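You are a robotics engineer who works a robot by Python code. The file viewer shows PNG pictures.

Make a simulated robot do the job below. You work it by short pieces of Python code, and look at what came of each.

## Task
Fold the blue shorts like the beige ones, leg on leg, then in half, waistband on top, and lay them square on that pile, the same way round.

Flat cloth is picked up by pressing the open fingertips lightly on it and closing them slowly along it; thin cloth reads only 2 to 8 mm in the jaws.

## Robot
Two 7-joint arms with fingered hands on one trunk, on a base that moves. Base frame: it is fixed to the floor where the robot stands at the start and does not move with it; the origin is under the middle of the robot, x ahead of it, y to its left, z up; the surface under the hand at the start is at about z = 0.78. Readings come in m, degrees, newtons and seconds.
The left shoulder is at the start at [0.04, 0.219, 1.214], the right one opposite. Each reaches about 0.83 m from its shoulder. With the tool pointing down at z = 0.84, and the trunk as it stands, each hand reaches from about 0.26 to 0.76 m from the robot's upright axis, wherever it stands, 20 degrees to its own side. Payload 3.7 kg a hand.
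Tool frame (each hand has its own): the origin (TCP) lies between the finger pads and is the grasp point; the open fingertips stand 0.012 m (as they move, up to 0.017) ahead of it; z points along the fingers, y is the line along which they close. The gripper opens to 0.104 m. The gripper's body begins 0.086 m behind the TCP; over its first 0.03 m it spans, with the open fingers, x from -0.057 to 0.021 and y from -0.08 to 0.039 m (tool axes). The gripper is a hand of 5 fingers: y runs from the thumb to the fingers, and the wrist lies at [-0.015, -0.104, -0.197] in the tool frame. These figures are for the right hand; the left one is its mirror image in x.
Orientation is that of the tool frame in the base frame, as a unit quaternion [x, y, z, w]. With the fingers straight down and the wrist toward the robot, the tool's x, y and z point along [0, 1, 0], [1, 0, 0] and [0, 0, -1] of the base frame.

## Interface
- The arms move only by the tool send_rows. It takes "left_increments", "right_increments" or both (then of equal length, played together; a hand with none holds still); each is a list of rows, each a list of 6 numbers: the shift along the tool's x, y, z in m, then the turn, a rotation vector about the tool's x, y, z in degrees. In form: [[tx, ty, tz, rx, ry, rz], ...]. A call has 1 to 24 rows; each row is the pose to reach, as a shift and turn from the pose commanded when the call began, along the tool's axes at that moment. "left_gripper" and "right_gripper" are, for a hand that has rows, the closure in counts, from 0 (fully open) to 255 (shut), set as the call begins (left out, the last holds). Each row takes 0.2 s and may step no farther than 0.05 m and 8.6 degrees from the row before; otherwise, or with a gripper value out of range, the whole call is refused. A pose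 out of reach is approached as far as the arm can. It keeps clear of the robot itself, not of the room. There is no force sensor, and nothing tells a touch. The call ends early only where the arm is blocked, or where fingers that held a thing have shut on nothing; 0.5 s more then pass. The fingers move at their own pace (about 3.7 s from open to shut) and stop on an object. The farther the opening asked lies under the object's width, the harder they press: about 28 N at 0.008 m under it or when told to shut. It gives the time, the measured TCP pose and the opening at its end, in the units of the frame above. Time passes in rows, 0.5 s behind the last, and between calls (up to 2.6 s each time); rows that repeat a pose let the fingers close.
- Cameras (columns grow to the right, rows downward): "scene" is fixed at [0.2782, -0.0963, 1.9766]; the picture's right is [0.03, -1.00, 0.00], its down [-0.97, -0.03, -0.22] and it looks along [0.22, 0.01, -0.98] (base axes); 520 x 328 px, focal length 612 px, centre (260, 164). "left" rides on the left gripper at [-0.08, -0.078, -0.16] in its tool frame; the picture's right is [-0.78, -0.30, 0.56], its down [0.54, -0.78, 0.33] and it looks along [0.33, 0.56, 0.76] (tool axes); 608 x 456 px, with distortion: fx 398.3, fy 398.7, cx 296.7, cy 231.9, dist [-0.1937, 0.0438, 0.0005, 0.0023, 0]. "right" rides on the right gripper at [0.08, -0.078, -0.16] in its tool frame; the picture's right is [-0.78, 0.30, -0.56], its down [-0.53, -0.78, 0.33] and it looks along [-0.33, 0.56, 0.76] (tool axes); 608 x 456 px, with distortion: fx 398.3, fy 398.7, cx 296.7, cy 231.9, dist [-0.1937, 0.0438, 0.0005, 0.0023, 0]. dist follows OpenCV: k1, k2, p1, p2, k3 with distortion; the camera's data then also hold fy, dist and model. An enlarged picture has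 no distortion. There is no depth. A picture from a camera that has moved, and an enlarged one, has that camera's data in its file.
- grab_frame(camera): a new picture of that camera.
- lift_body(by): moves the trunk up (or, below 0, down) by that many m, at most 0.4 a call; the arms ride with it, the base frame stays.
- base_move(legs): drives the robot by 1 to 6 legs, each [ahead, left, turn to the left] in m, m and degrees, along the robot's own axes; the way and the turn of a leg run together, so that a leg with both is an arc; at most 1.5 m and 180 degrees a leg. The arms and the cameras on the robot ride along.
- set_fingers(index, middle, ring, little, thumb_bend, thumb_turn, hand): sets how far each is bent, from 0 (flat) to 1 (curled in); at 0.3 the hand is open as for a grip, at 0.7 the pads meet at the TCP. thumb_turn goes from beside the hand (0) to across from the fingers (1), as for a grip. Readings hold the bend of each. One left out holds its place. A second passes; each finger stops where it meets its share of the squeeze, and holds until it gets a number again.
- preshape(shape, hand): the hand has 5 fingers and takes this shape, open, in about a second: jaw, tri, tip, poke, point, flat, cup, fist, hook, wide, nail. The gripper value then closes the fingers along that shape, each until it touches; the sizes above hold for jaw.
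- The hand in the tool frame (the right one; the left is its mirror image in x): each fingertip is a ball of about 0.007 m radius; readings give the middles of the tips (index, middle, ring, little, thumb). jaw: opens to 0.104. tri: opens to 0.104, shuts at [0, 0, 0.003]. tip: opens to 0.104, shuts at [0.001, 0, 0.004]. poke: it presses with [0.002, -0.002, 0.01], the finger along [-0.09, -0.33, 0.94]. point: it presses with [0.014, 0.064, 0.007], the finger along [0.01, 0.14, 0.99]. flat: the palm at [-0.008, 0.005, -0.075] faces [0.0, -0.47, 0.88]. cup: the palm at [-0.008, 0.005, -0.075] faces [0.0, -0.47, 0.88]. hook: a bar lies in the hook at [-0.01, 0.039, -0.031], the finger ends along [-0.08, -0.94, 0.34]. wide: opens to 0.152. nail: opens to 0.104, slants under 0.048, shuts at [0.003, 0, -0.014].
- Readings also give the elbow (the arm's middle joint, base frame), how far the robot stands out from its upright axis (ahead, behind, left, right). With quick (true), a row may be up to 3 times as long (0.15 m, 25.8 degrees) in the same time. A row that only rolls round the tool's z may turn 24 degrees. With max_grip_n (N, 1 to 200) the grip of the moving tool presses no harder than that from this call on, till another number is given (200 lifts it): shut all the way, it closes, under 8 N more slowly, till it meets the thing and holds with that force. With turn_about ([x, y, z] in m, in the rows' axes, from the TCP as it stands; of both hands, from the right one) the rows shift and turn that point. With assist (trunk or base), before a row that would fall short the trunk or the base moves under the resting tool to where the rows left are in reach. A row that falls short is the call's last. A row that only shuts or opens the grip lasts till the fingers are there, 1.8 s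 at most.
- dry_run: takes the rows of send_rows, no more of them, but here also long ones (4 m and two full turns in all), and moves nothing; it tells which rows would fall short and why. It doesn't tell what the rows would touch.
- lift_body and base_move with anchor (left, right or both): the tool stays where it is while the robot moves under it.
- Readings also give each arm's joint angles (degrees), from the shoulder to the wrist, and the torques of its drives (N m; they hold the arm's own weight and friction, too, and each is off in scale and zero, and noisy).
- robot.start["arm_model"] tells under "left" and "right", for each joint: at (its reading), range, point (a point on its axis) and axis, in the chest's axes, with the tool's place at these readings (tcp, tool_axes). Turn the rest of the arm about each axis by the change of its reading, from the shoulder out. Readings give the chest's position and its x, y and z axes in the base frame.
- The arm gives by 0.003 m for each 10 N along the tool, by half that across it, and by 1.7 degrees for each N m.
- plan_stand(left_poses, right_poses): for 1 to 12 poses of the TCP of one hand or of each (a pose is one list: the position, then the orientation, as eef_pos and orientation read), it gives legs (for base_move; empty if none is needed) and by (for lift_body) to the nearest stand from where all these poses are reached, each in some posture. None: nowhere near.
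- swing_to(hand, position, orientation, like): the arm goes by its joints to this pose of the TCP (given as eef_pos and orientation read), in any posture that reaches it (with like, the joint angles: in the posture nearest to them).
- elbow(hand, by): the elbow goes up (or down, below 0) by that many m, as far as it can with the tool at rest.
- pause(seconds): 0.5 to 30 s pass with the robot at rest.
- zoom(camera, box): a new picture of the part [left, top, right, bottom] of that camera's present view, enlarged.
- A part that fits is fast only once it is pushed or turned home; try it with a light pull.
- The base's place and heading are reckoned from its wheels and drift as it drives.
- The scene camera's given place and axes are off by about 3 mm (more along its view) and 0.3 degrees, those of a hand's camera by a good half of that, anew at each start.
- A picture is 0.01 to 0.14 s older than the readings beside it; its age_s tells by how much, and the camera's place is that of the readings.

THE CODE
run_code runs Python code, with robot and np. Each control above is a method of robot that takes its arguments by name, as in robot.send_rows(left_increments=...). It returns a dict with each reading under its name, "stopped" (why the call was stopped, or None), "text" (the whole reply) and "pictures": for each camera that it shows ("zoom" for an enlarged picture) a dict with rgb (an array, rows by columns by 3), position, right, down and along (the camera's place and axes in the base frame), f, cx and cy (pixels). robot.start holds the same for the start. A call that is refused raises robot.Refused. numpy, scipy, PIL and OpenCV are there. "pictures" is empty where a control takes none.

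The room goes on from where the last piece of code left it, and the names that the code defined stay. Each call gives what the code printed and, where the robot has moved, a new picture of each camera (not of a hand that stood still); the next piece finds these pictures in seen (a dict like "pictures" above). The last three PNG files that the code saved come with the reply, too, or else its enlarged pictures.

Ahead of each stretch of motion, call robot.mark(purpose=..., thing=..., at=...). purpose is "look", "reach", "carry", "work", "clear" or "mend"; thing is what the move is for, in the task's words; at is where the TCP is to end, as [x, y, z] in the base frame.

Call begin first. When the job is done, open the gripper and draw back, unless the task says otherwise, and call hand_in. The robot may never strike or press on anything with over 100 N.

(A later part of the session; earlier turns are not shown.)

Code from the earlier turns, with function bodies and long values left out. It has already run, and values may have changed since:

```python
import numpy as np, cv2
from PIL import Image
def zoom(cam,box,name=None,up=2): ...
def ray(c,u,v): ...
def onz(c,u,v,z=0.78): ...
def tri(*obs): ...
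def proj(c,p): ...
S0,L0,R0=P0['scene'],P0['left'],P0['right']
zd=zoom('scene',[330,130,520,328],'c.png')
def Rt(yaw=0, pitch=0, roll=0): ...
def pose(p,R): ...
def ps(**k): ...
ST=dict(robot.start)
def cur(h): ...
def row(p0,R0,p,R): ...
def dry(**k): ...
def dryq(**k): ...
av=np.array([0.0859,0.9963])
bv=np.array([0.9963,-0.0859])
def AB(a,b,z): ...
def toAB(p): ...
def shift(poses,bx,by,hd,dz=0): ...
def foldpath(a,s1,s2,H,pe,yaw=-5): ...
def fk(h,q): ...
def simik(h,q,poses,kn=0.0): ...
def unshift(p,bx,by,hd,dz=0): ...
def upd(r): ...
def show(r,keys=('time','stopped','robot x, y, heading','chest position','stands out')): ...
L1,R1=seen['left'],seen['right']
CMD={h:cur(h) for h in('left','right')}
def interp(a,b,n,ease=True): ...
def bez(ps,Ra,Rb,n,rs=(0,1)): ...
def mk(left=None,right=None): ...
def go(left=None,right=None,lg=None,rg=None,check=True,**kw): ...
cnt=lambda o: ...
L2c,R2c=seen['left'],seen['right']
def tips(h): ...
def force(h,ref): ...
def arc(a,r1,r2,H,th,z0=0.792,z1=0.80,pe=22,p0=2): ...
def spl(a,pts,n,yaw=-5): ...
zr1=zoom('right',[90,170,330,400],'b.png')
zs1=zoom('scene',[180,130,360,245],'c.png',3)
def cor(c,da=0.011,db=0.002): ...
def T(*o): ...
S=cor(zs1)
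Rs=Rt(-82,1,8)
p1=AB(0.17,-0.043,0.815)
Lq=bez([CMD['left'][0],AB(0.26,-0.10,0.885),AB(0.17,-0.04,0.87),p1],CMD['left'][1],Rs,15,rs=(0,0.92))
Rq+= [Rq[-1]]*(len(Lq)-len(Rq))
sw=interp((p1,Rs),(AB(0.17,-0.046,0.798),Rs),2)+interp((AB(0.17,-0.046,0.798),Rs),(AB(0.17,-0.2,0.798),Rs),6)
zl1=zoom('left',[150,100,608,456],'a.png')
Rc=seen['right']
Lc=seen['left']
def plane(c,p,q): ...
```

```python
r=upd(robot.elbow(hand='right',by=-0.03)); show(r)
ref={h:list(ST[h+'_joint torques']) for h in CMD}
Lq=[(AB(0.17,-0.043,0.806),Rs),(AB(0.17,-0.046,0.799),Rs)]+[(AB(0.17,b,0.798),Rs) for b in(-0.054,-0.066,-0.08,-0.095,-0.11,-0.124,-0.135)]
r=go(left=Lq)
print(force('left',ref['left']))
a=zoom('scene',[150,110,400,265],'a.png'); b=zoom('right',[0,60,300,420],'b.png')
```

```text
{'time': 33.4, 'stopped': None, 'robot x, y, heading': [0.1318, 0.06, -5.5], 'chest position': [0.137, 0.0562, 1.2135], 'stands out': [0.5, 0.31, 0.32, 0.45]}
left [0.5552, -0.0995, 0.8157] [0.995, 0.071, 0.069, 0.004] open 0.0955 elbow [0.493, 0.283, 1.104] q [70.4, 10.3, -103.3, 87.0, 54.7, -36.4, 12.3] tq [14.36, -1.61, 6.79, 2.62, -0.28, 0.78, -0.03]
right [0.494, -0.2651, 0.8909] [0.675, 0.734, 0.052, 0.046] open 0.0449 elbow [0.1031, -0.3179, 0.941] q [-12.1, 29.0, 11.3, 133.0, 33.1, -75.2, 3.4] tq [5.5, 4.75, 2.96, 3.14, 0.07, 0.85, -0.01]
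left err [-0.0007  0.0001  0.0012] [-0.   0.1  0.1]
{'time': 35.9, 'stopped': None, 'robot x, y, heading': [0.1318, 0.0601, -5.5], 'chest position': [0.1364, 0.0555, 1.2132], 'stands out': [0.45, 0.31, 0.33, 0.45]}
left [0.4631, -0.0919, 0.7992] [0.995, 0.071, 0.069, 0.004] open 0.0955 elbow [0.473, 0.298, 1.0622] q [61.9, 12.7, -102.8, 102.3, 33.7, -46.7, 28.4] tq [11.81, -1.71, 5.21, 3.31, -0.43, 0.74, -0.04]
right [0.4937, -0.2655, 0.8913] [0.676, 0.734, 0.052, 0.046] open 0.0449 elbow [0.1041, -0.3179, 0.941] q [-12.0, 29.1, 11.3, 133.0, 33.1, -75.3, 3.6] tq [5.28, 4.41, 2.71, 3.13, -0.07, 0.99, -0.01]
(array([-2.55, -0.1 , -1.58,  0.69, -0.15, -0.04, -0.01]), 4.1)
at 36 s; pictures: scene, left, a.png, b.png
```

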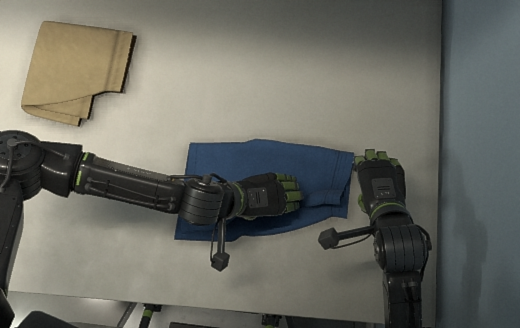

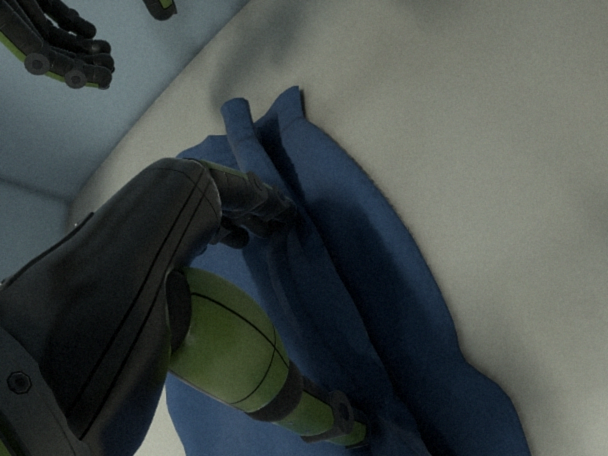

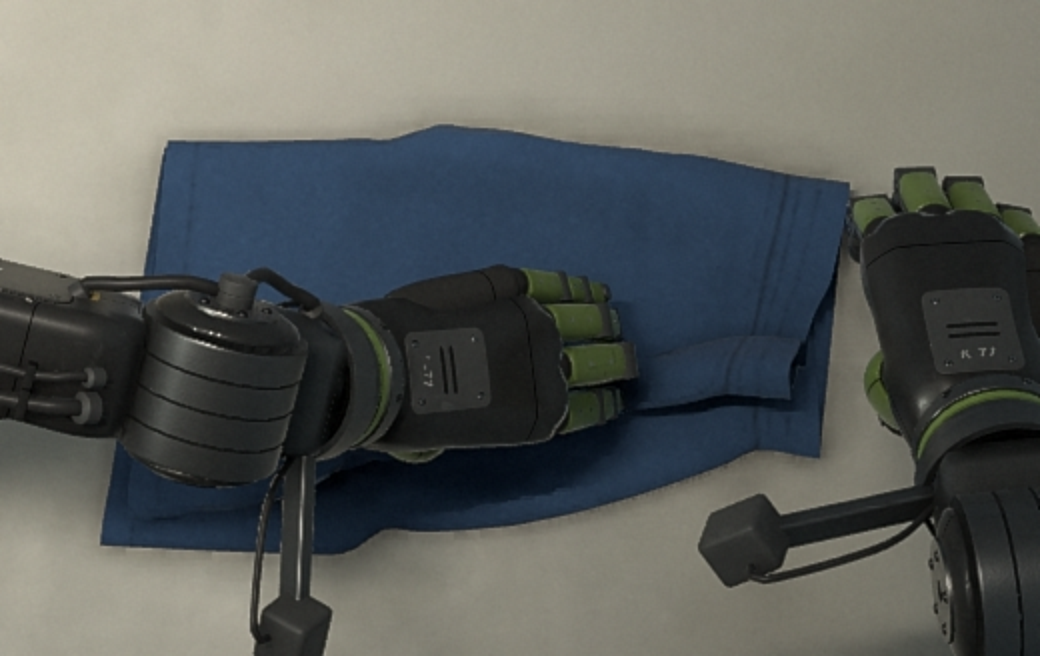

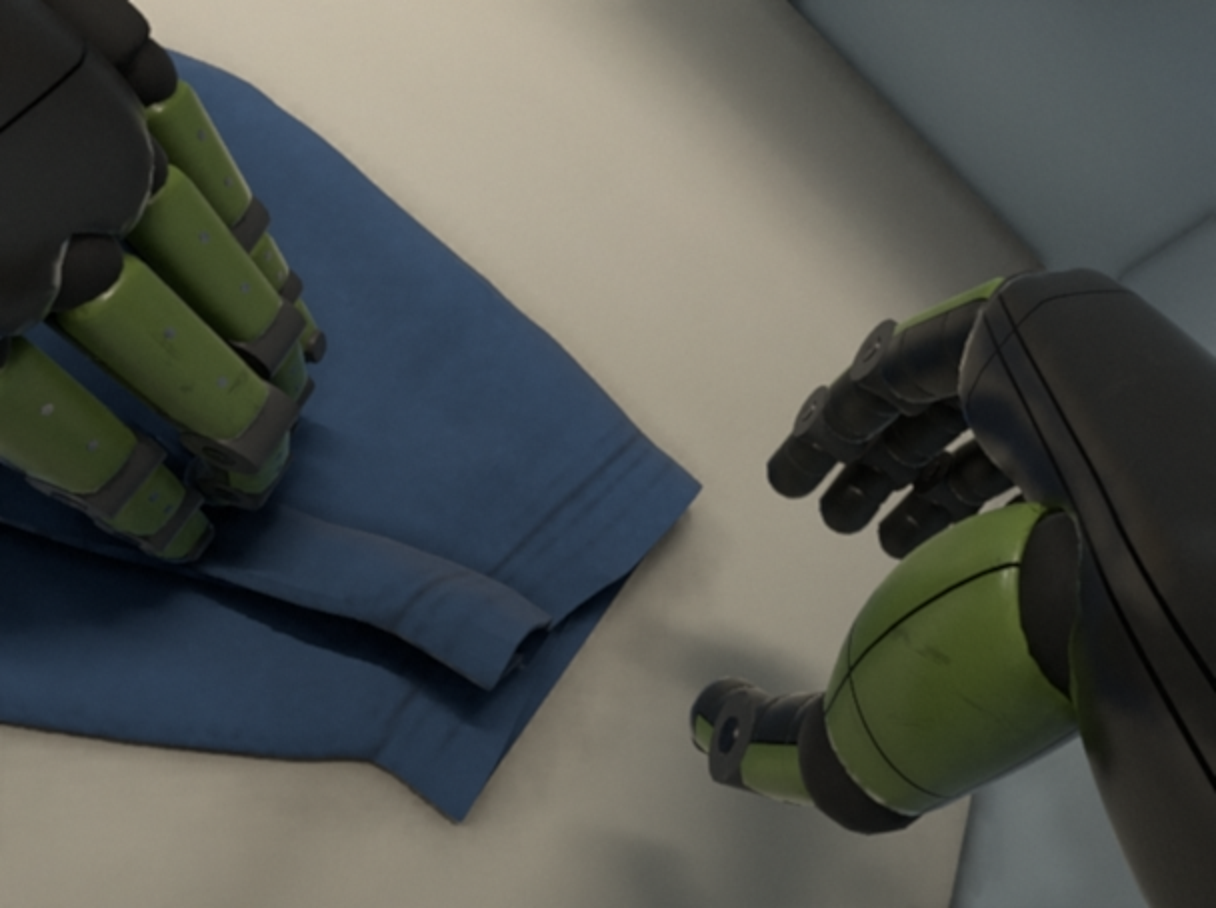

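```python
Lq=[(AB(0.17,b,z),Rs) for b,z in((-0.143,0.798),(-0.155,0.798),(-0.168,0.798),(-0.181,0.798),(-0.194,0.798),(-0.205,0.80),(-0.212,0.81),(-0.213,0.828),(-0.21,0.845),(-0.206,0.855))]
r=go(left=Lq)
a=zoom('scene',[150,110,400,265],'a.png'); b=zoom('right',[0,60,300,420],'b.png')
```

```text
left err [-0.0012  0.0001  0.0007] [-0.   0.2 -0. ]
{'time': 41.1, 'stopped': None, 'robot x, y, heading': [0.1318, 0.0601, -5.5], 'chest position': [0.1364, 0.0554, 1.2134], 'stands out': [0.45, 0.31, 0.33, 0.45]}
left [0.3919, -0.0858, 0.8557] [0.995, 0.07, 0.068, 0.004] open 0.0963 elbow [0.4699, 0.2939, 1.058] q [60.8, 12.1, -99.7, 119.3, 29.2, -63.5, 36.5] tq [10.88, -0.9, 5.56, 4.36, -0.61, 0.65, -0.02]
right [0.4938, -0.2656, 0.8909] [0.676, 0.734, 0.052, 0.046] open 0.0449 elbow [0.1041, -0.3179, 0.941] q [-12.0, 29.1, 11.2, 132.9, 33.1, -75.2, 3.5] tq [5.07, 4.25, 3.01, 3.62, 0.02, 0.97, 0.02]
at 42 s; pictures: scene, left, a.png, b.png
```

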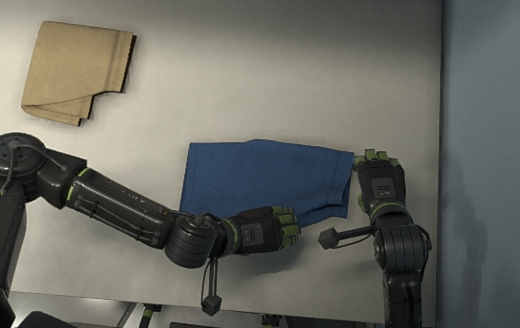

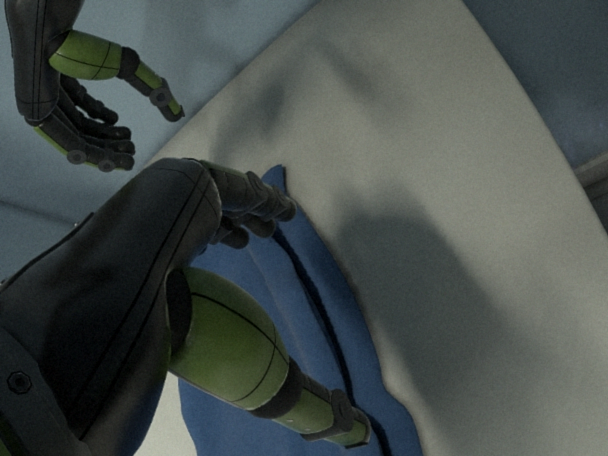

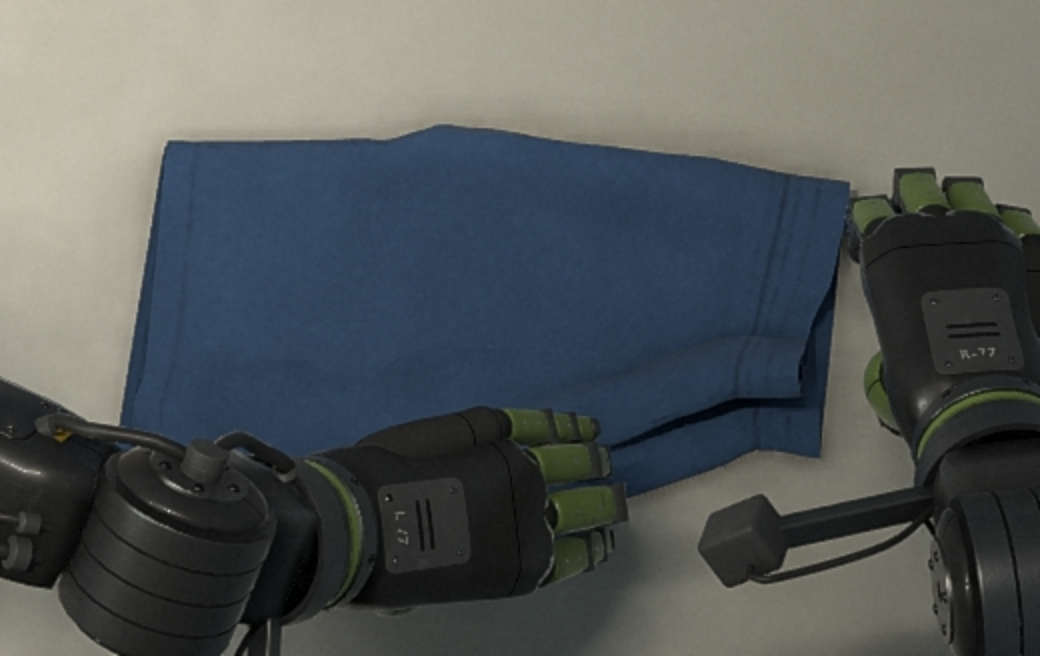

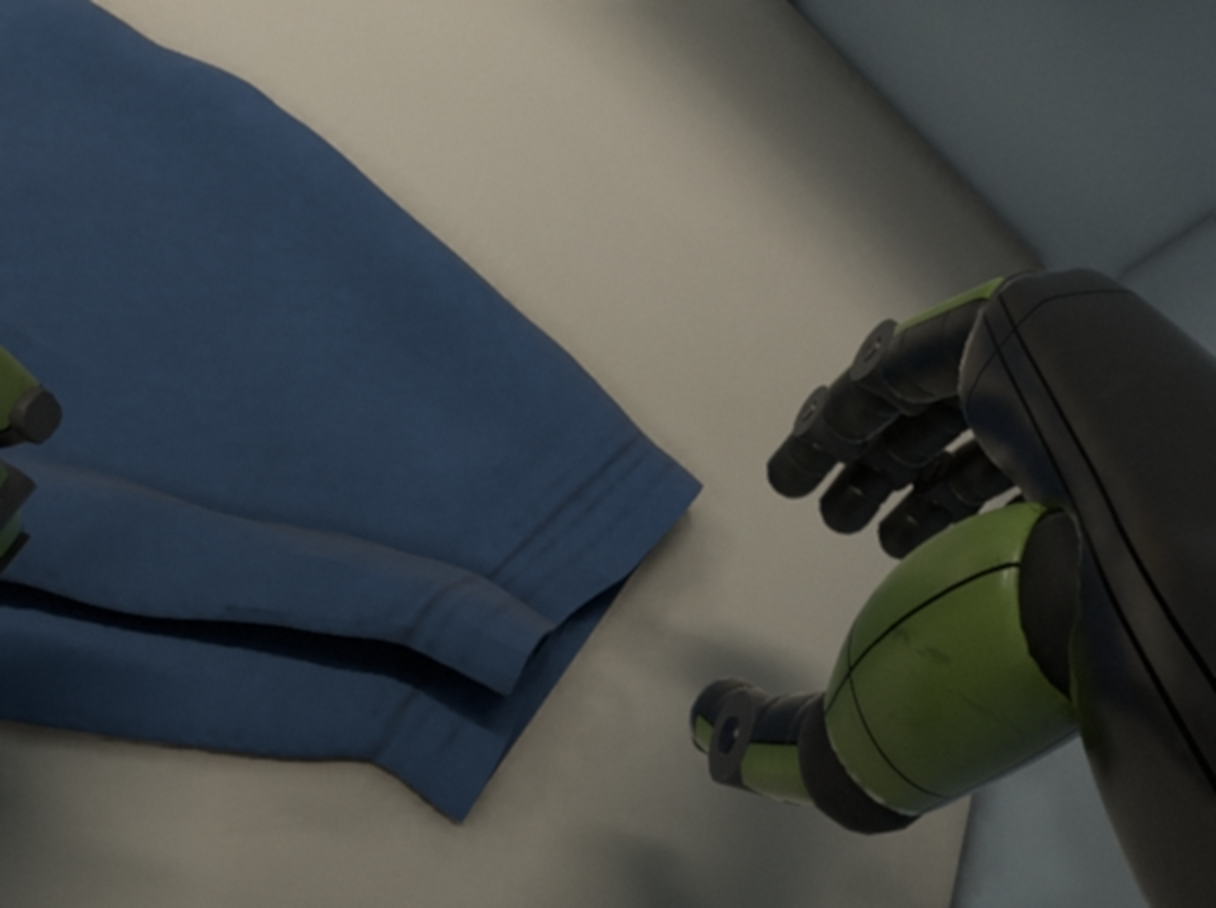

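```python
def enh(z,name,g=0.6,up=2):
    im=(255*np.clip(z['rgb']/255.*1.25,0,1)**g).astype(np.uint8)
    Image.fromarray(im).resize((im.shape[1]*up,im.shape[0]*up),Image.BICUBIC).save(name)
zl1=zoom('left',[230,200,450,456]);enh(zl1,'a.png')
zr1=zoom('right',[60,300,180,400]);enh(zr1,'b.png')
zs1=zoom('scene',[290,160,370,230]);enh(zs1,'c.png')
```

```text
at 45 s; pictures: a.png, b.png, c.png
```

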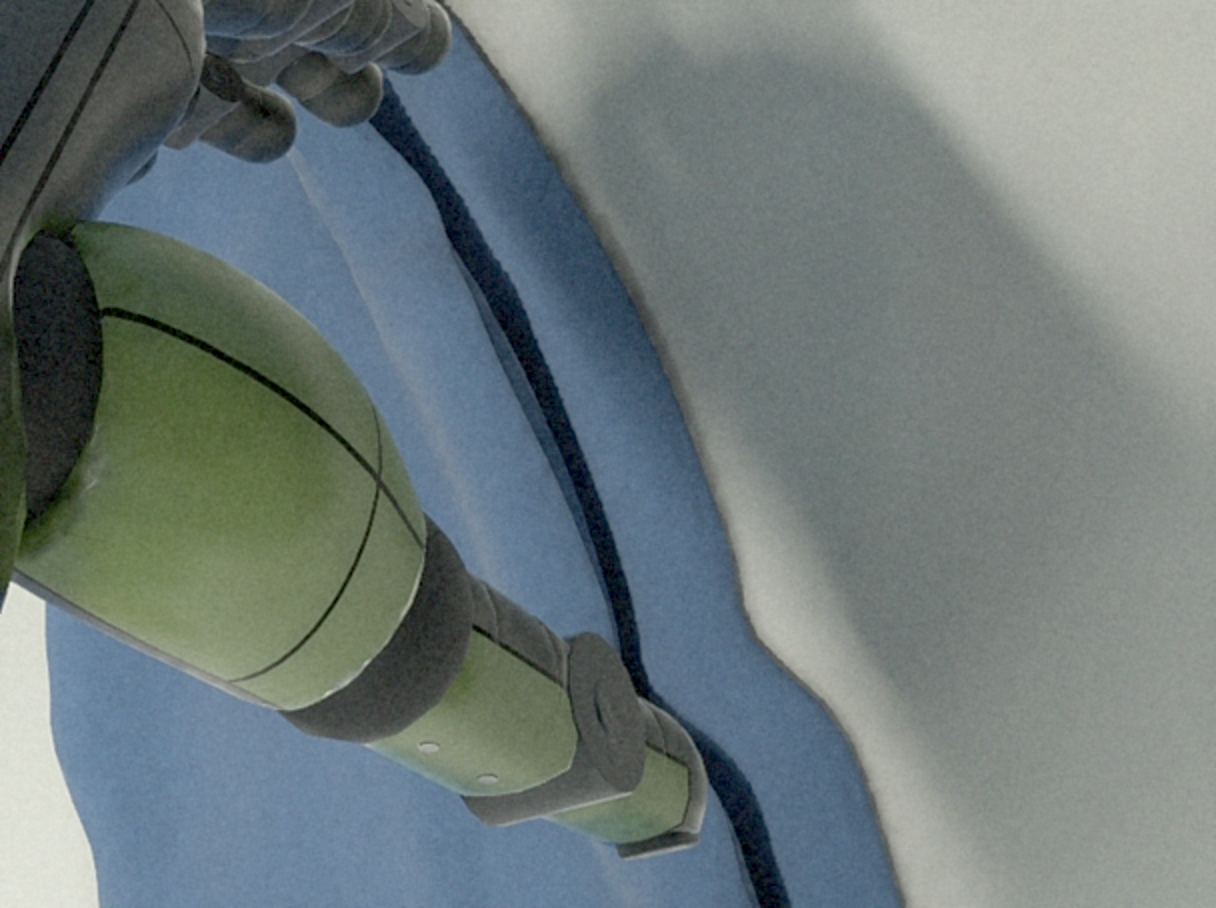

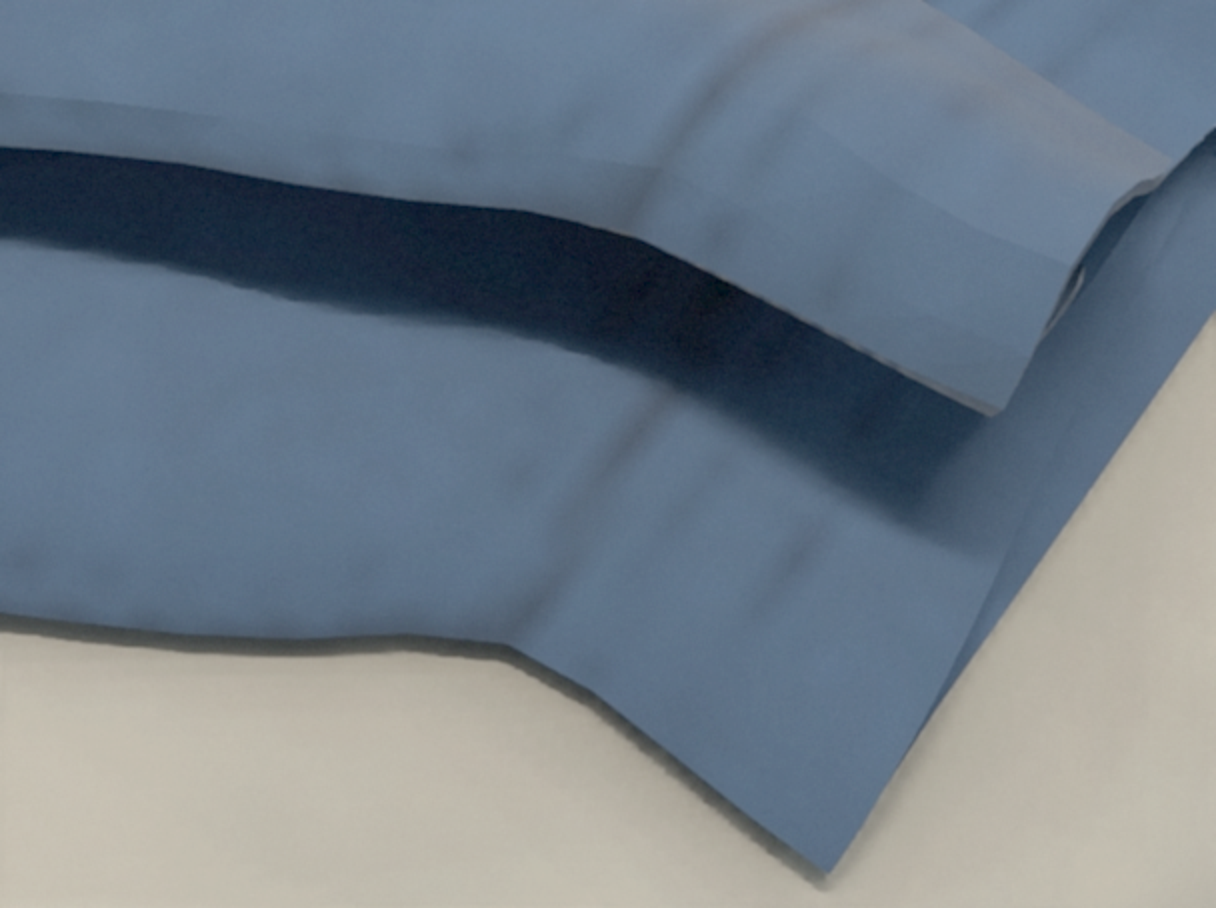

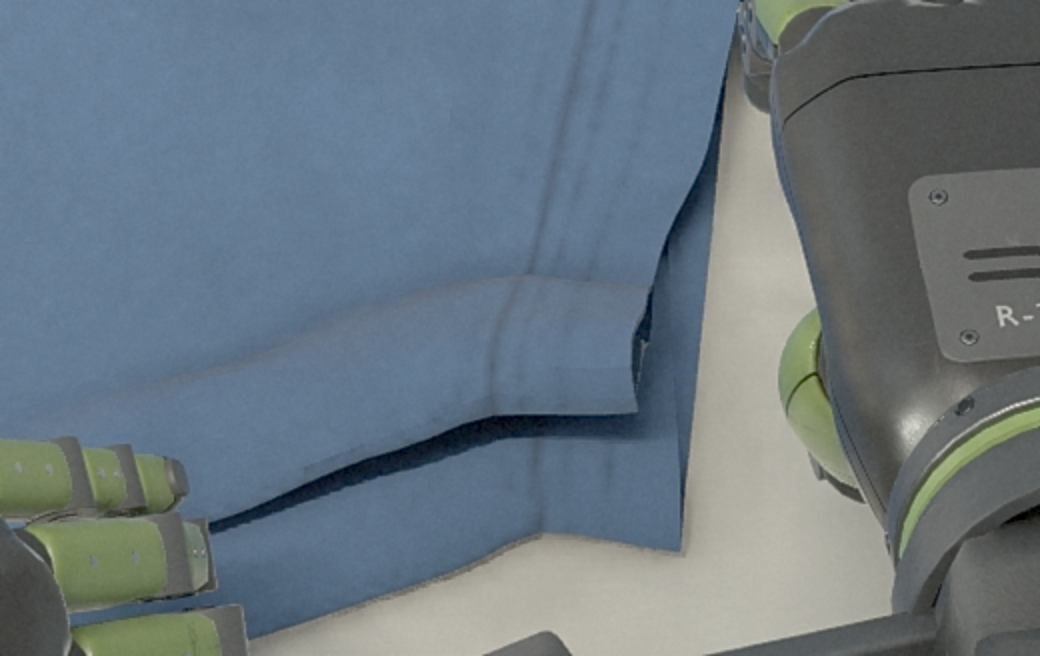

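```python
S=cor(zs1); Rc=robot.grab_frame(camera='right')['pictures']['right']
print('top waist corner',T((zr1,1000/2,413/2),(S,636/2,412/2)))
print('top wb',T((zr1,632/2,237/2),(S,495/2,415/2)))
print('bot waist corner',T((zr1,828/2,872/2),(S,683/2,551/2)))
print('crest',T((zr1,1160/2,175/2),(S,650/2,290/2)))
for u,v in[(375,125),(440,215),(540,440),(620,660),(750,890)]: print('top edge',toAB(onz(zl1,u/2,v/2,0.792)))
for u,v in[(295,160),(400,380),(490,560),(625,890)]: print('crest',toAB(onz(zl1,u/2,v/2,0.797)))
for u,v in[(470,40),(600,240),(700,460),(755,640),(830,715),(900,890)]: print('bot edge',toAB(onz(zl1,u/2,v/2,0.782)))
for u,v in[(636,412),(495,415),(320,478),(215,525)]: print('top edge',toAB(onz(S,u/2,v/2,0.792)))
for u,v in[(650,290),(520,278),(350,322),(150,392)]: print('crest',toAB(onz(S,u/2,v/2,0.797)))
```

```text
top waist corner (array([ 0.0252, -0.115 ]), np.float64(0.8084), [0.0004, 0.0004])
top wb (array([ 0.0539, -0.1189]), np.float64(0.8061), [0.0006, 0.0006])
bot waist corner (array([ 0.0072, -0.1348]), np.float64(0.7599), [0.0008, 0.0008])
crest (array([ 0.0234, -0.0867]), np.float64(0.7952), [0.0008, 0.0008])
top edge [ 0.0818 -0.1338]
top edge [ 0.1119 -0.1506]
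top edge [ 0.1674 -0.1689]
top edge [ 0.2095 -0.1791]
top edge [ 0.246  -0.1966]
crest [ 0.0831 -0.1102]
crest [ 0.1472 -0.1377]
crest [ 0.1881 -0.1563]
crest [ 0.2444 -0.1759]
bot edge [ 0.0661 -0.1587]
bot edge [ 0.1281 -0.185 ]
bot edge [ 0.1773 -0.1978]
bot edge [ 0.2096 -0.2013]
bot edge [ 0.2229 -0.2122]
bot edge [ 0.2482 -0.2171]
top edge [ 0.0229 -0.1122]
top edge [ 0.052  -0.1163]
top edge [ 0.087  -0.1338]
top edge [ 0.1076 -0.1461]
crest [ 0.0228 -0.0871]
crest [ 0.05   -0.0878]
crest [ 0.0843 -0.1012]
crest [ 0.1242 -0.1208]
at 47 s; pictures: none, as the robot has not moved
```

```python
robot.mark(purpose='mend',thing='pleat along the outer edge of the blue shorts',at=[float(x) for x in AB(0.258,-0.167,0.79)])
Rd=Rt(-5,3)
sL=(0.258,-0.167); sR=(0.058,-0.083)
Lq=bez([CMD['left'][0],AB(0.23,-0.17,0.86),AB(*sL,0.85),AB(*sL,0.812)],CMD['left'][1],Rd,15,rs=(0,0.93))
Rq=bez([CMD['right'][0],AB(0.01,-0.085,0.87),AB(*sR,0.85),AB(*sR,0.812)],CMD['right'][1],Rd,15)
ext=lambda s:[(AB(*s,0.79),Rd),(AB(s[0],s[1]-0.024,0.79),Rd),(AB(s[0],s[1]-0.024,0.82),Rd)]
print(robot.dry_run(**mk(Lq+ext(sL),Rq+ext(sR)))['text'])
```

```text
every row is in reach
left fingertips at the last pose, as now bent (base frame): [[0.472, -0.011, 0.821], [0.474, 0.006, 0.82], [0.477, 0.022, 0.824], [0.474, 0.038, 0.843], [0.356, 0.005, 0.816]]
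right fingertips at the last pose, as now bent (base frame): [[0.512, -0.202, 0.819], [0.51, -0.219, 0.819], [0.509, -0.236, 0.823], [0.509, -0.25, 0.835], [0.45, -0.203, 0.816]]
at 47 s; pictures: scene
```

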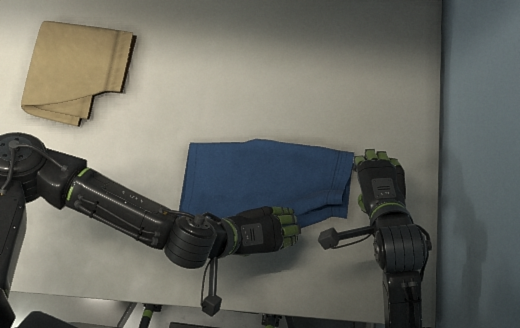

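```python
r=go(left=Lq,right=Rq,lg=cnt(0.03),rg=cnt(0.03))
for h in CMD: print(h,[ (toAB(t).round(3),round(t[2],4)) for t in tips(h)])
ref={h:list(ST[h+'_joint torques']) for h in CMD}
zl1=zoom('left',[200,170,480,456]);enh(zl1,'a.png')
zr1=zoom('right',[120,170,400,456]);enh(zr1,'b.png')
```

```text
left err [-0.0005  0.      0.0006] [ 0.1 -0.1 -0. ]
right err [-0.0007  0.0001  0.0009] [ 0.2 -0.2  0.1]
{'time': 52.7, 'stopped': None, 'robot x, y, heading': [0.1318, 0.0601, -5.5], 'chest position': [0.1361, 0.0563, 1.2139], 'stands out': [0.45, 0.31, 0.33, 0.37]}
left [0.439, -0.0016, 0.8126] [0.737, 0.675, 0.019, 0.019] open 0.0281 elbow [0.384, 0.3081, 0.9609] q [36.2, 13.2, -90.2, 117.8, -4.1, -104.7, 89.3] tq [8.17, -1.77, 4.0, 5.27, -0.86, 0.13, -0.09]
right [0.5053, -0.208, 0.8129] [0.736, 0.676, 0.02, 0.019] open 0.03 elbow [0.1128, -0.2481, 0.9109] q [-10.3, 16.1, -4.1, 125.2, 7.5, -73.3, 12.9] tq [5.06, 1.53, 1.63, 4.82, -0.02, 0.85, -0.03]
left [(array([ 0.252, -0.145]), np.float64(0.8093)), (array([ 0.269, -0.145]), np.float64(0.8103)), (array([ 0.285, -0.145]), np.float64(0.8148)), (array([ 0.301, -0.143]), np.float64(0.8253)), (array([ 0.258, -0.191]), np.float64(0.8082))]
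right [(array([ 0.064, -0.062]), np.float64(0.8107)), (array([ 0.048, -0.061]), np.float64(0.8097)), (array([ 0.03 , -0.062]), np.float64(0.8144)), (array([ 0.016, -0.06 ]), np.float64(0.8268)), (array([ 0.058, -0.107]), np.float64(0.8092))]
at 53 s; pictures: scene, right, left, a.png, b.png
```

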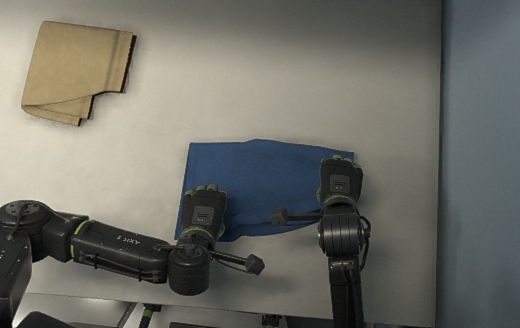

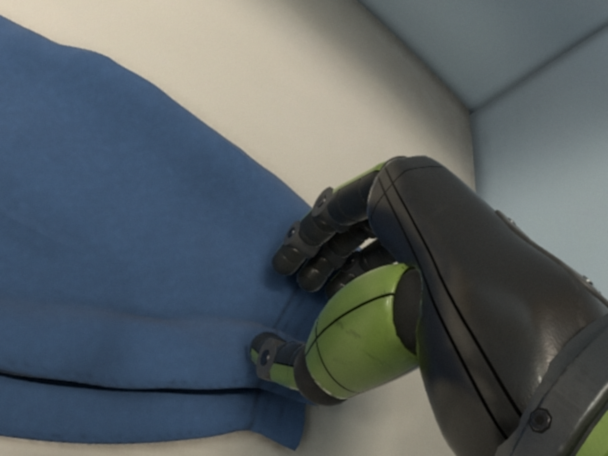

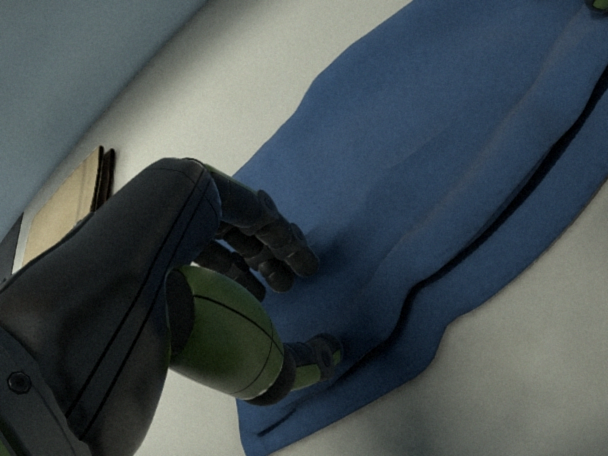

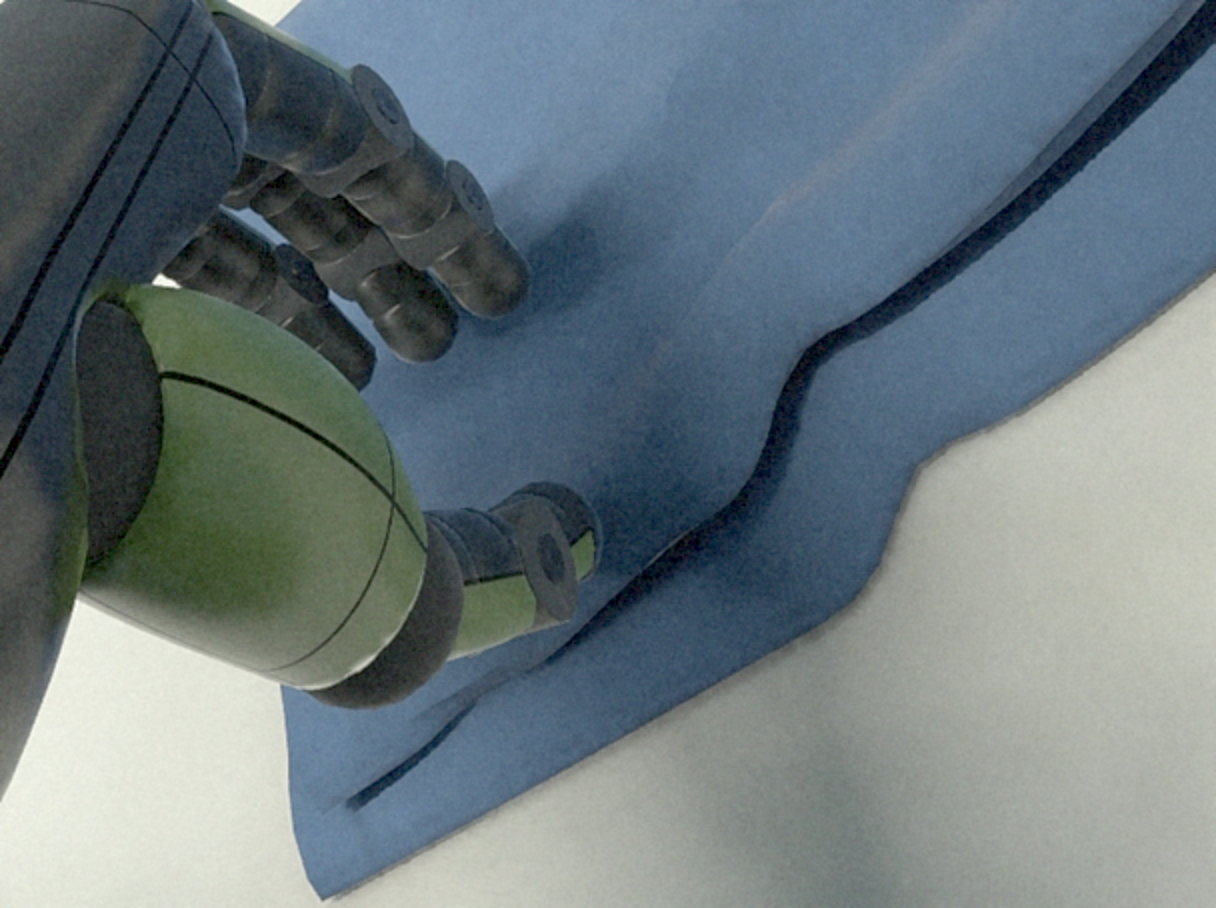

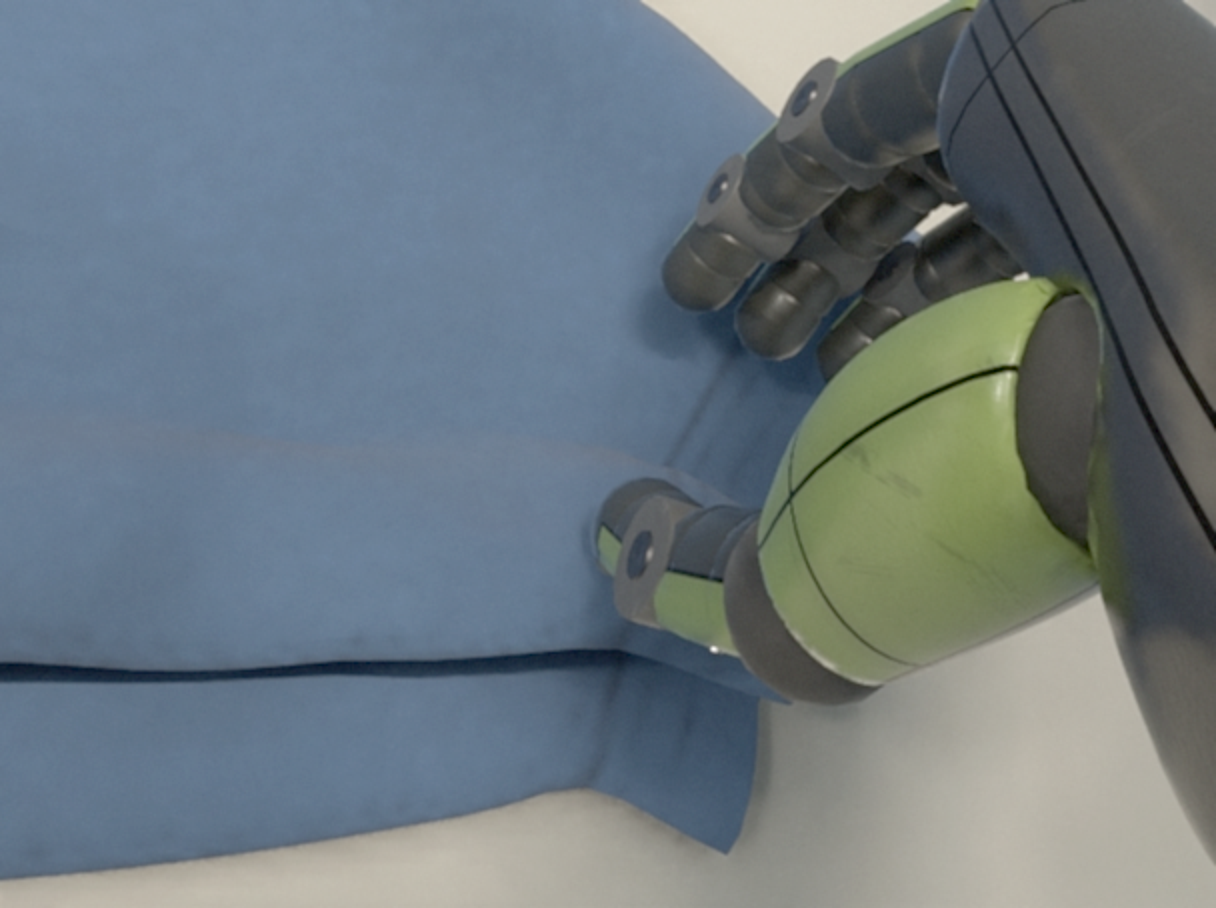

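```python
sL=(0.247,-0.159); sR=(0.058,-0.081)
r=go(left=[(AB(*sL,z),Rd) for z in(0.803,0.795,0.791)],right=[(AB(*sR,z),Rd) for z in(0.803,0.795,0.7905)])
for h in CMD: print(h,force(h,ref[h]),[ (toAB(t).round(3),round(t[2],4)) for t in tips(h)])
zl1=zoom('left',[200,170,480,456]);enh(zl1,'a.png')
zr1=zoom('right',[120,170,400,456]);enh(zr1,'b.png')
```

```text
left err [-0.0009 -0.0008  0.0031] [-0.  -0.1 -0. ]
right err [-0.0007  0.0001  0.0029] [ 0.2 -0.3  0.1]
{'time': 53.7, 'stopped': None, 'robot x, y, heading': [0.1318, 0.0601, -5.5], 'chest position': [0.1351, 0.0566, 1.2138], 'stands out': [0.45, 0.31, 0.32, 0.37]}
left [0.4456, -0.0141, 0.7941] [0.737, 0.675, 0.018, 0.02] open 0.0285 elbow [0.3798, 0.3001, 0.958] q [35.4, 11.7, -90.3, 112.5, -4.9, -100.9, 89.5] tq [6.99, -1.56, 3.15, 3.56, -0.3, -0.06, -0.14]
right [0.5073, -0.2082, 0.7934] [0.736, 0.676, 0.021, 0.02] open 0.0304 elbow [0.1093, -0.2449, 0.9111] q [-11.1, 15.7, -4.5, 121.8, 6.9, -69.1, 12.6] tq [4.38, 1.43, 1.08, 3.35, 0.11, 0.42, 0.01]
left (array([-1.18,  0.21, -0.85, -1.71,  0.56, -0.19, -0.05]), 4.3) [(array([ 0.24 , -0.138]), np.float64(0.7908)), (array([ 0.257, -0.137]), np.float64(0.7918)), (array([ 0.273, -0.137]), np.float64(0.7962)), (array([ 0.289, -0.136]), np.float64(0.8067)), (array([ 0.247, -0.184]), np.float64(0.7897))]
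right (array([-0.68, -0.1 , -0.55, -1.47,  0.13, -0.43,  0.04]), 3.1) [(array([ 0.064, -0.06 ]), np.float64(0.7913)), (array([ 0.048, -0.059]), np.float64(0.7903)), (array([ 0.03, -0.06]), np.float64(0.795)), (array([ 0.016, -0.058]), np.float64(0.8073)), (array([ 0.057, -0.105]), np.float64(0.7891))]
at 54 s; pictures: scene, right, left, a.png, b.png
```

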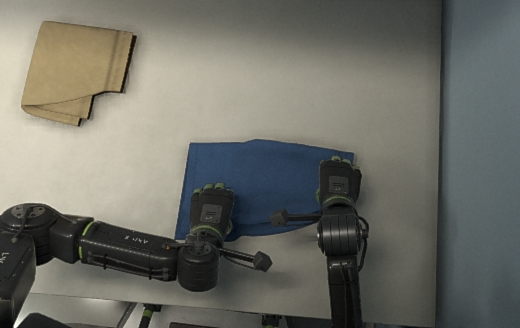

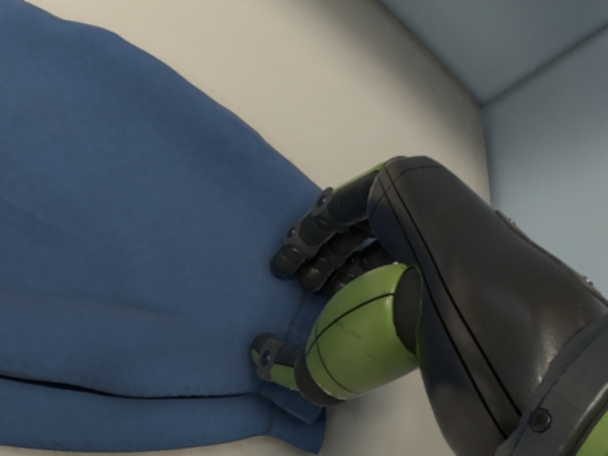

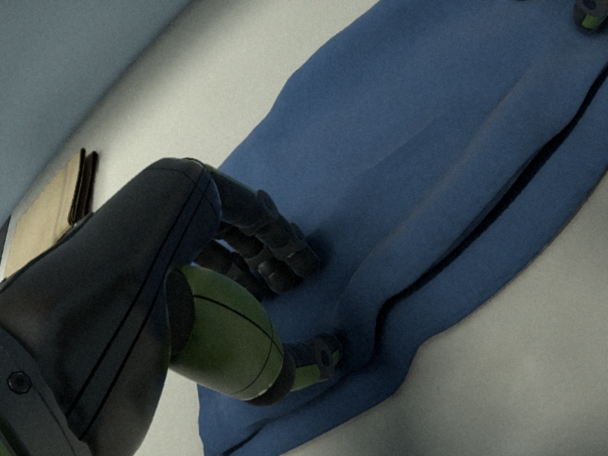

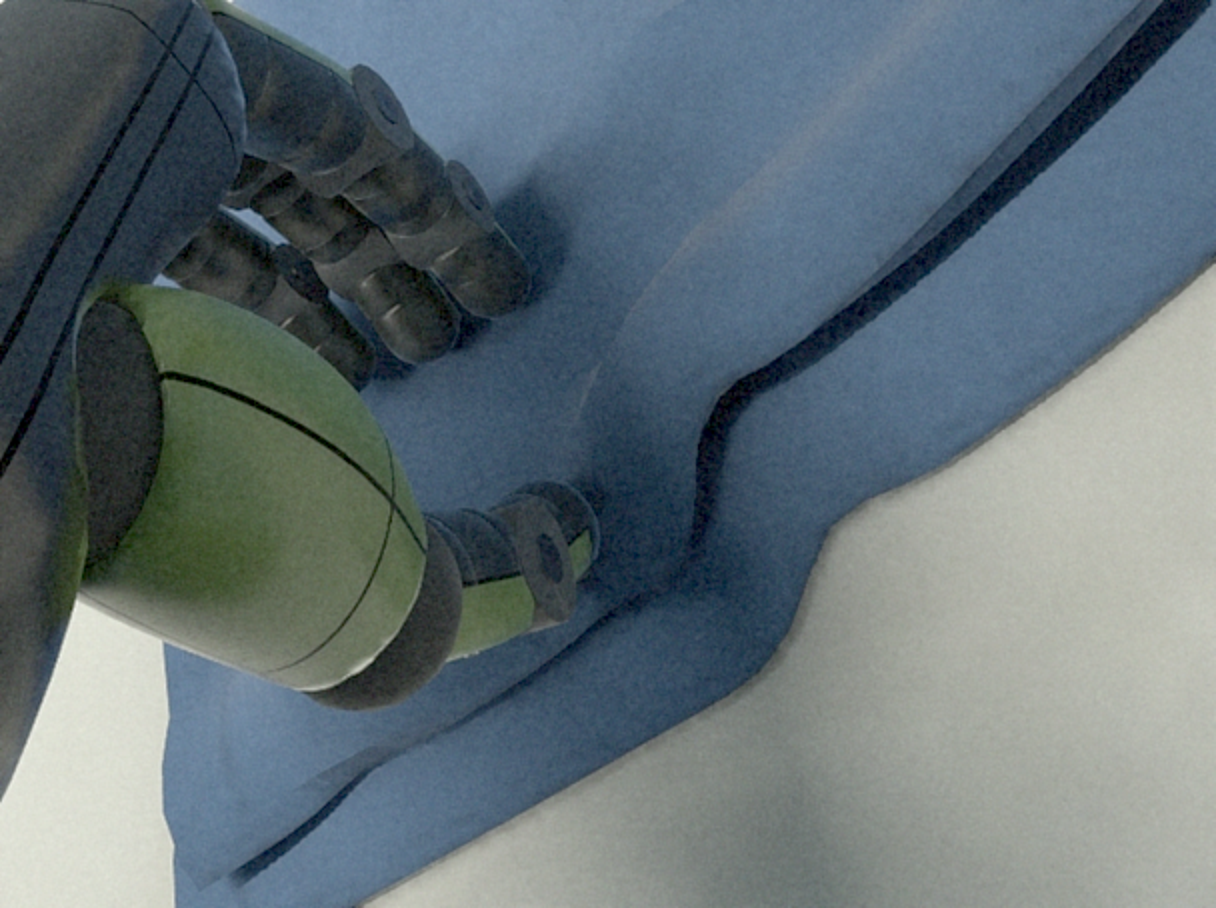

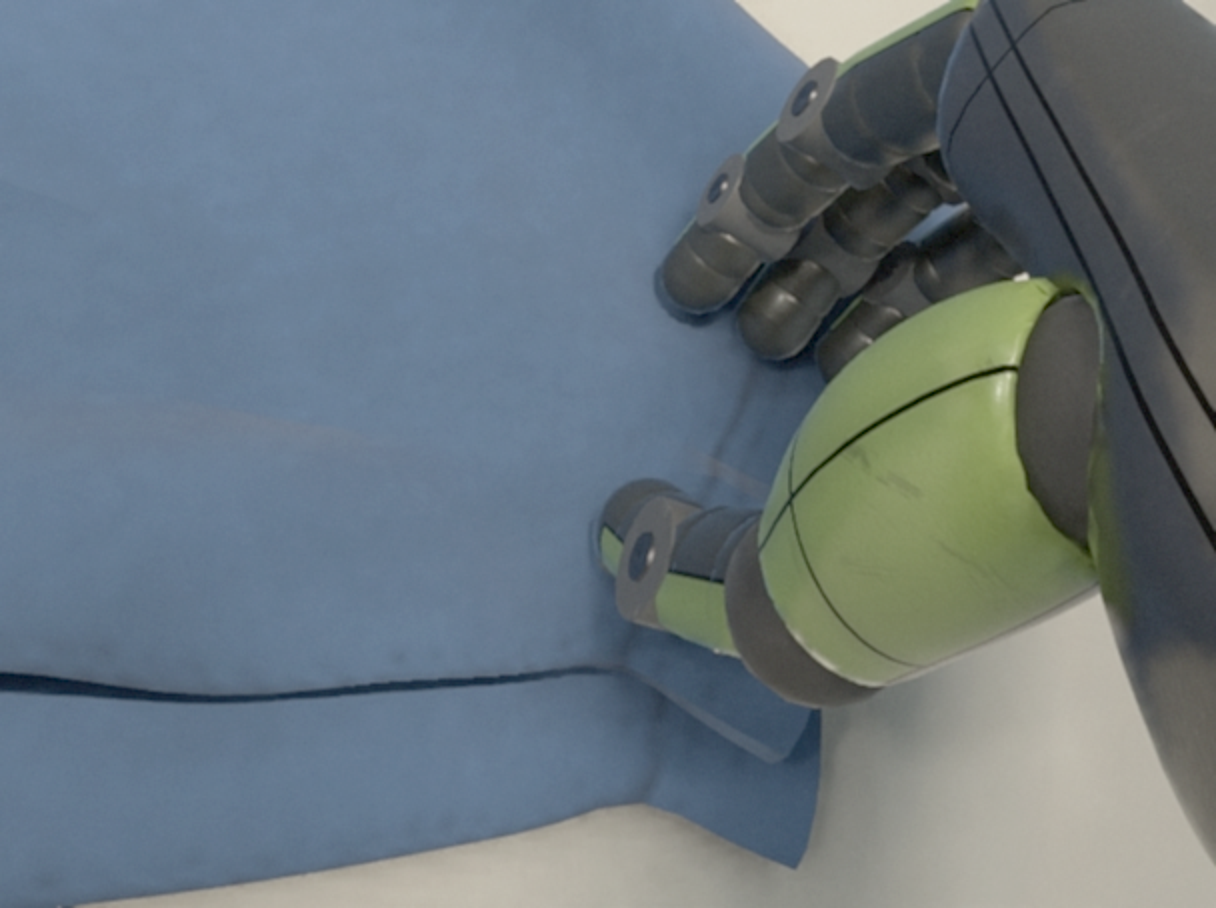

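```python
st=[(0.002,3),(0.005,2.7),(0.008,2.4),(0.011,2.1),(0.014,1.8),(0.017,1.6),(0.020,1.5),(0.021,1.5)]
up=[(0.021,0.005),(0.02,0.016),(0.018,0.03)]
r=go(left=[(AB(sL[0],sL[1]-d,0.791),Rt(-5,p)) for d,p in st]+[(AB(sL[0],sL[1]-d,0.791+z),Rt(-5,1.5)) for d,z in up],
     right=[(AB(sR[0],sR[1]-d,0.7905),Rt(-5,p)) for d,p in st]+[(AB(sR[0],sR[1]-d,0.7905+z),Rt(-5,1.5)) for d,z in up],lg=cnt(0.07),rg=cnt(0.07))
zl1=zoom('left',[200,100,560,456]);enh(zl1,'a.png')
zr1=zoom('right',[0,120,360,456]);enh(zr1,'b.png')
zs1=zoom('scene',[165,125,375,255]);enh(zs1,'c.png')
```

```text
left err [-0.0008  0.0002  0.0009] [-0.3  0.1  0.1]
right err [-0.0003  0.0004  0.0011] [ 0.2 -0.1 -0.3]
{'time': 56.4, 'stopped': None, 'robot x, y, heading': [0.1318, 0.0601, -5.5], 'chest position': [0.1363, 0.0562, 1.2133], 'stands out': [0.44, 0.31, 0.32, 0.37]}
left [0.4278, -0.0115, 0.8219] [0.737, 0.676, 0.007, 0.011] open 0.0636 elbow [0.381, 0.2952, 0.9582] q [35.6, 10.8, -89.0, 118.5, -2.9, -107.4, 88.5] tq [8.45, -2.34, 3.42, 4.58, -0.88, 0.16, -0.11]
right [0.4897, -0.2063, 0.8216] [0.739, 0.674, 0.011, 0.009] open 0.0433 elbow [0.1072, -0.2491, 0.9111] q [-11.5, 16.3, -3.6, 128.7, 7.7, -77.1, 13.5] tq [5.88, 1.9, 1.53, 4.38, 0.0, 0.79, -0.01]
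at 57 s; pictures: scene, right, left, a.png, b.png, c.png
```

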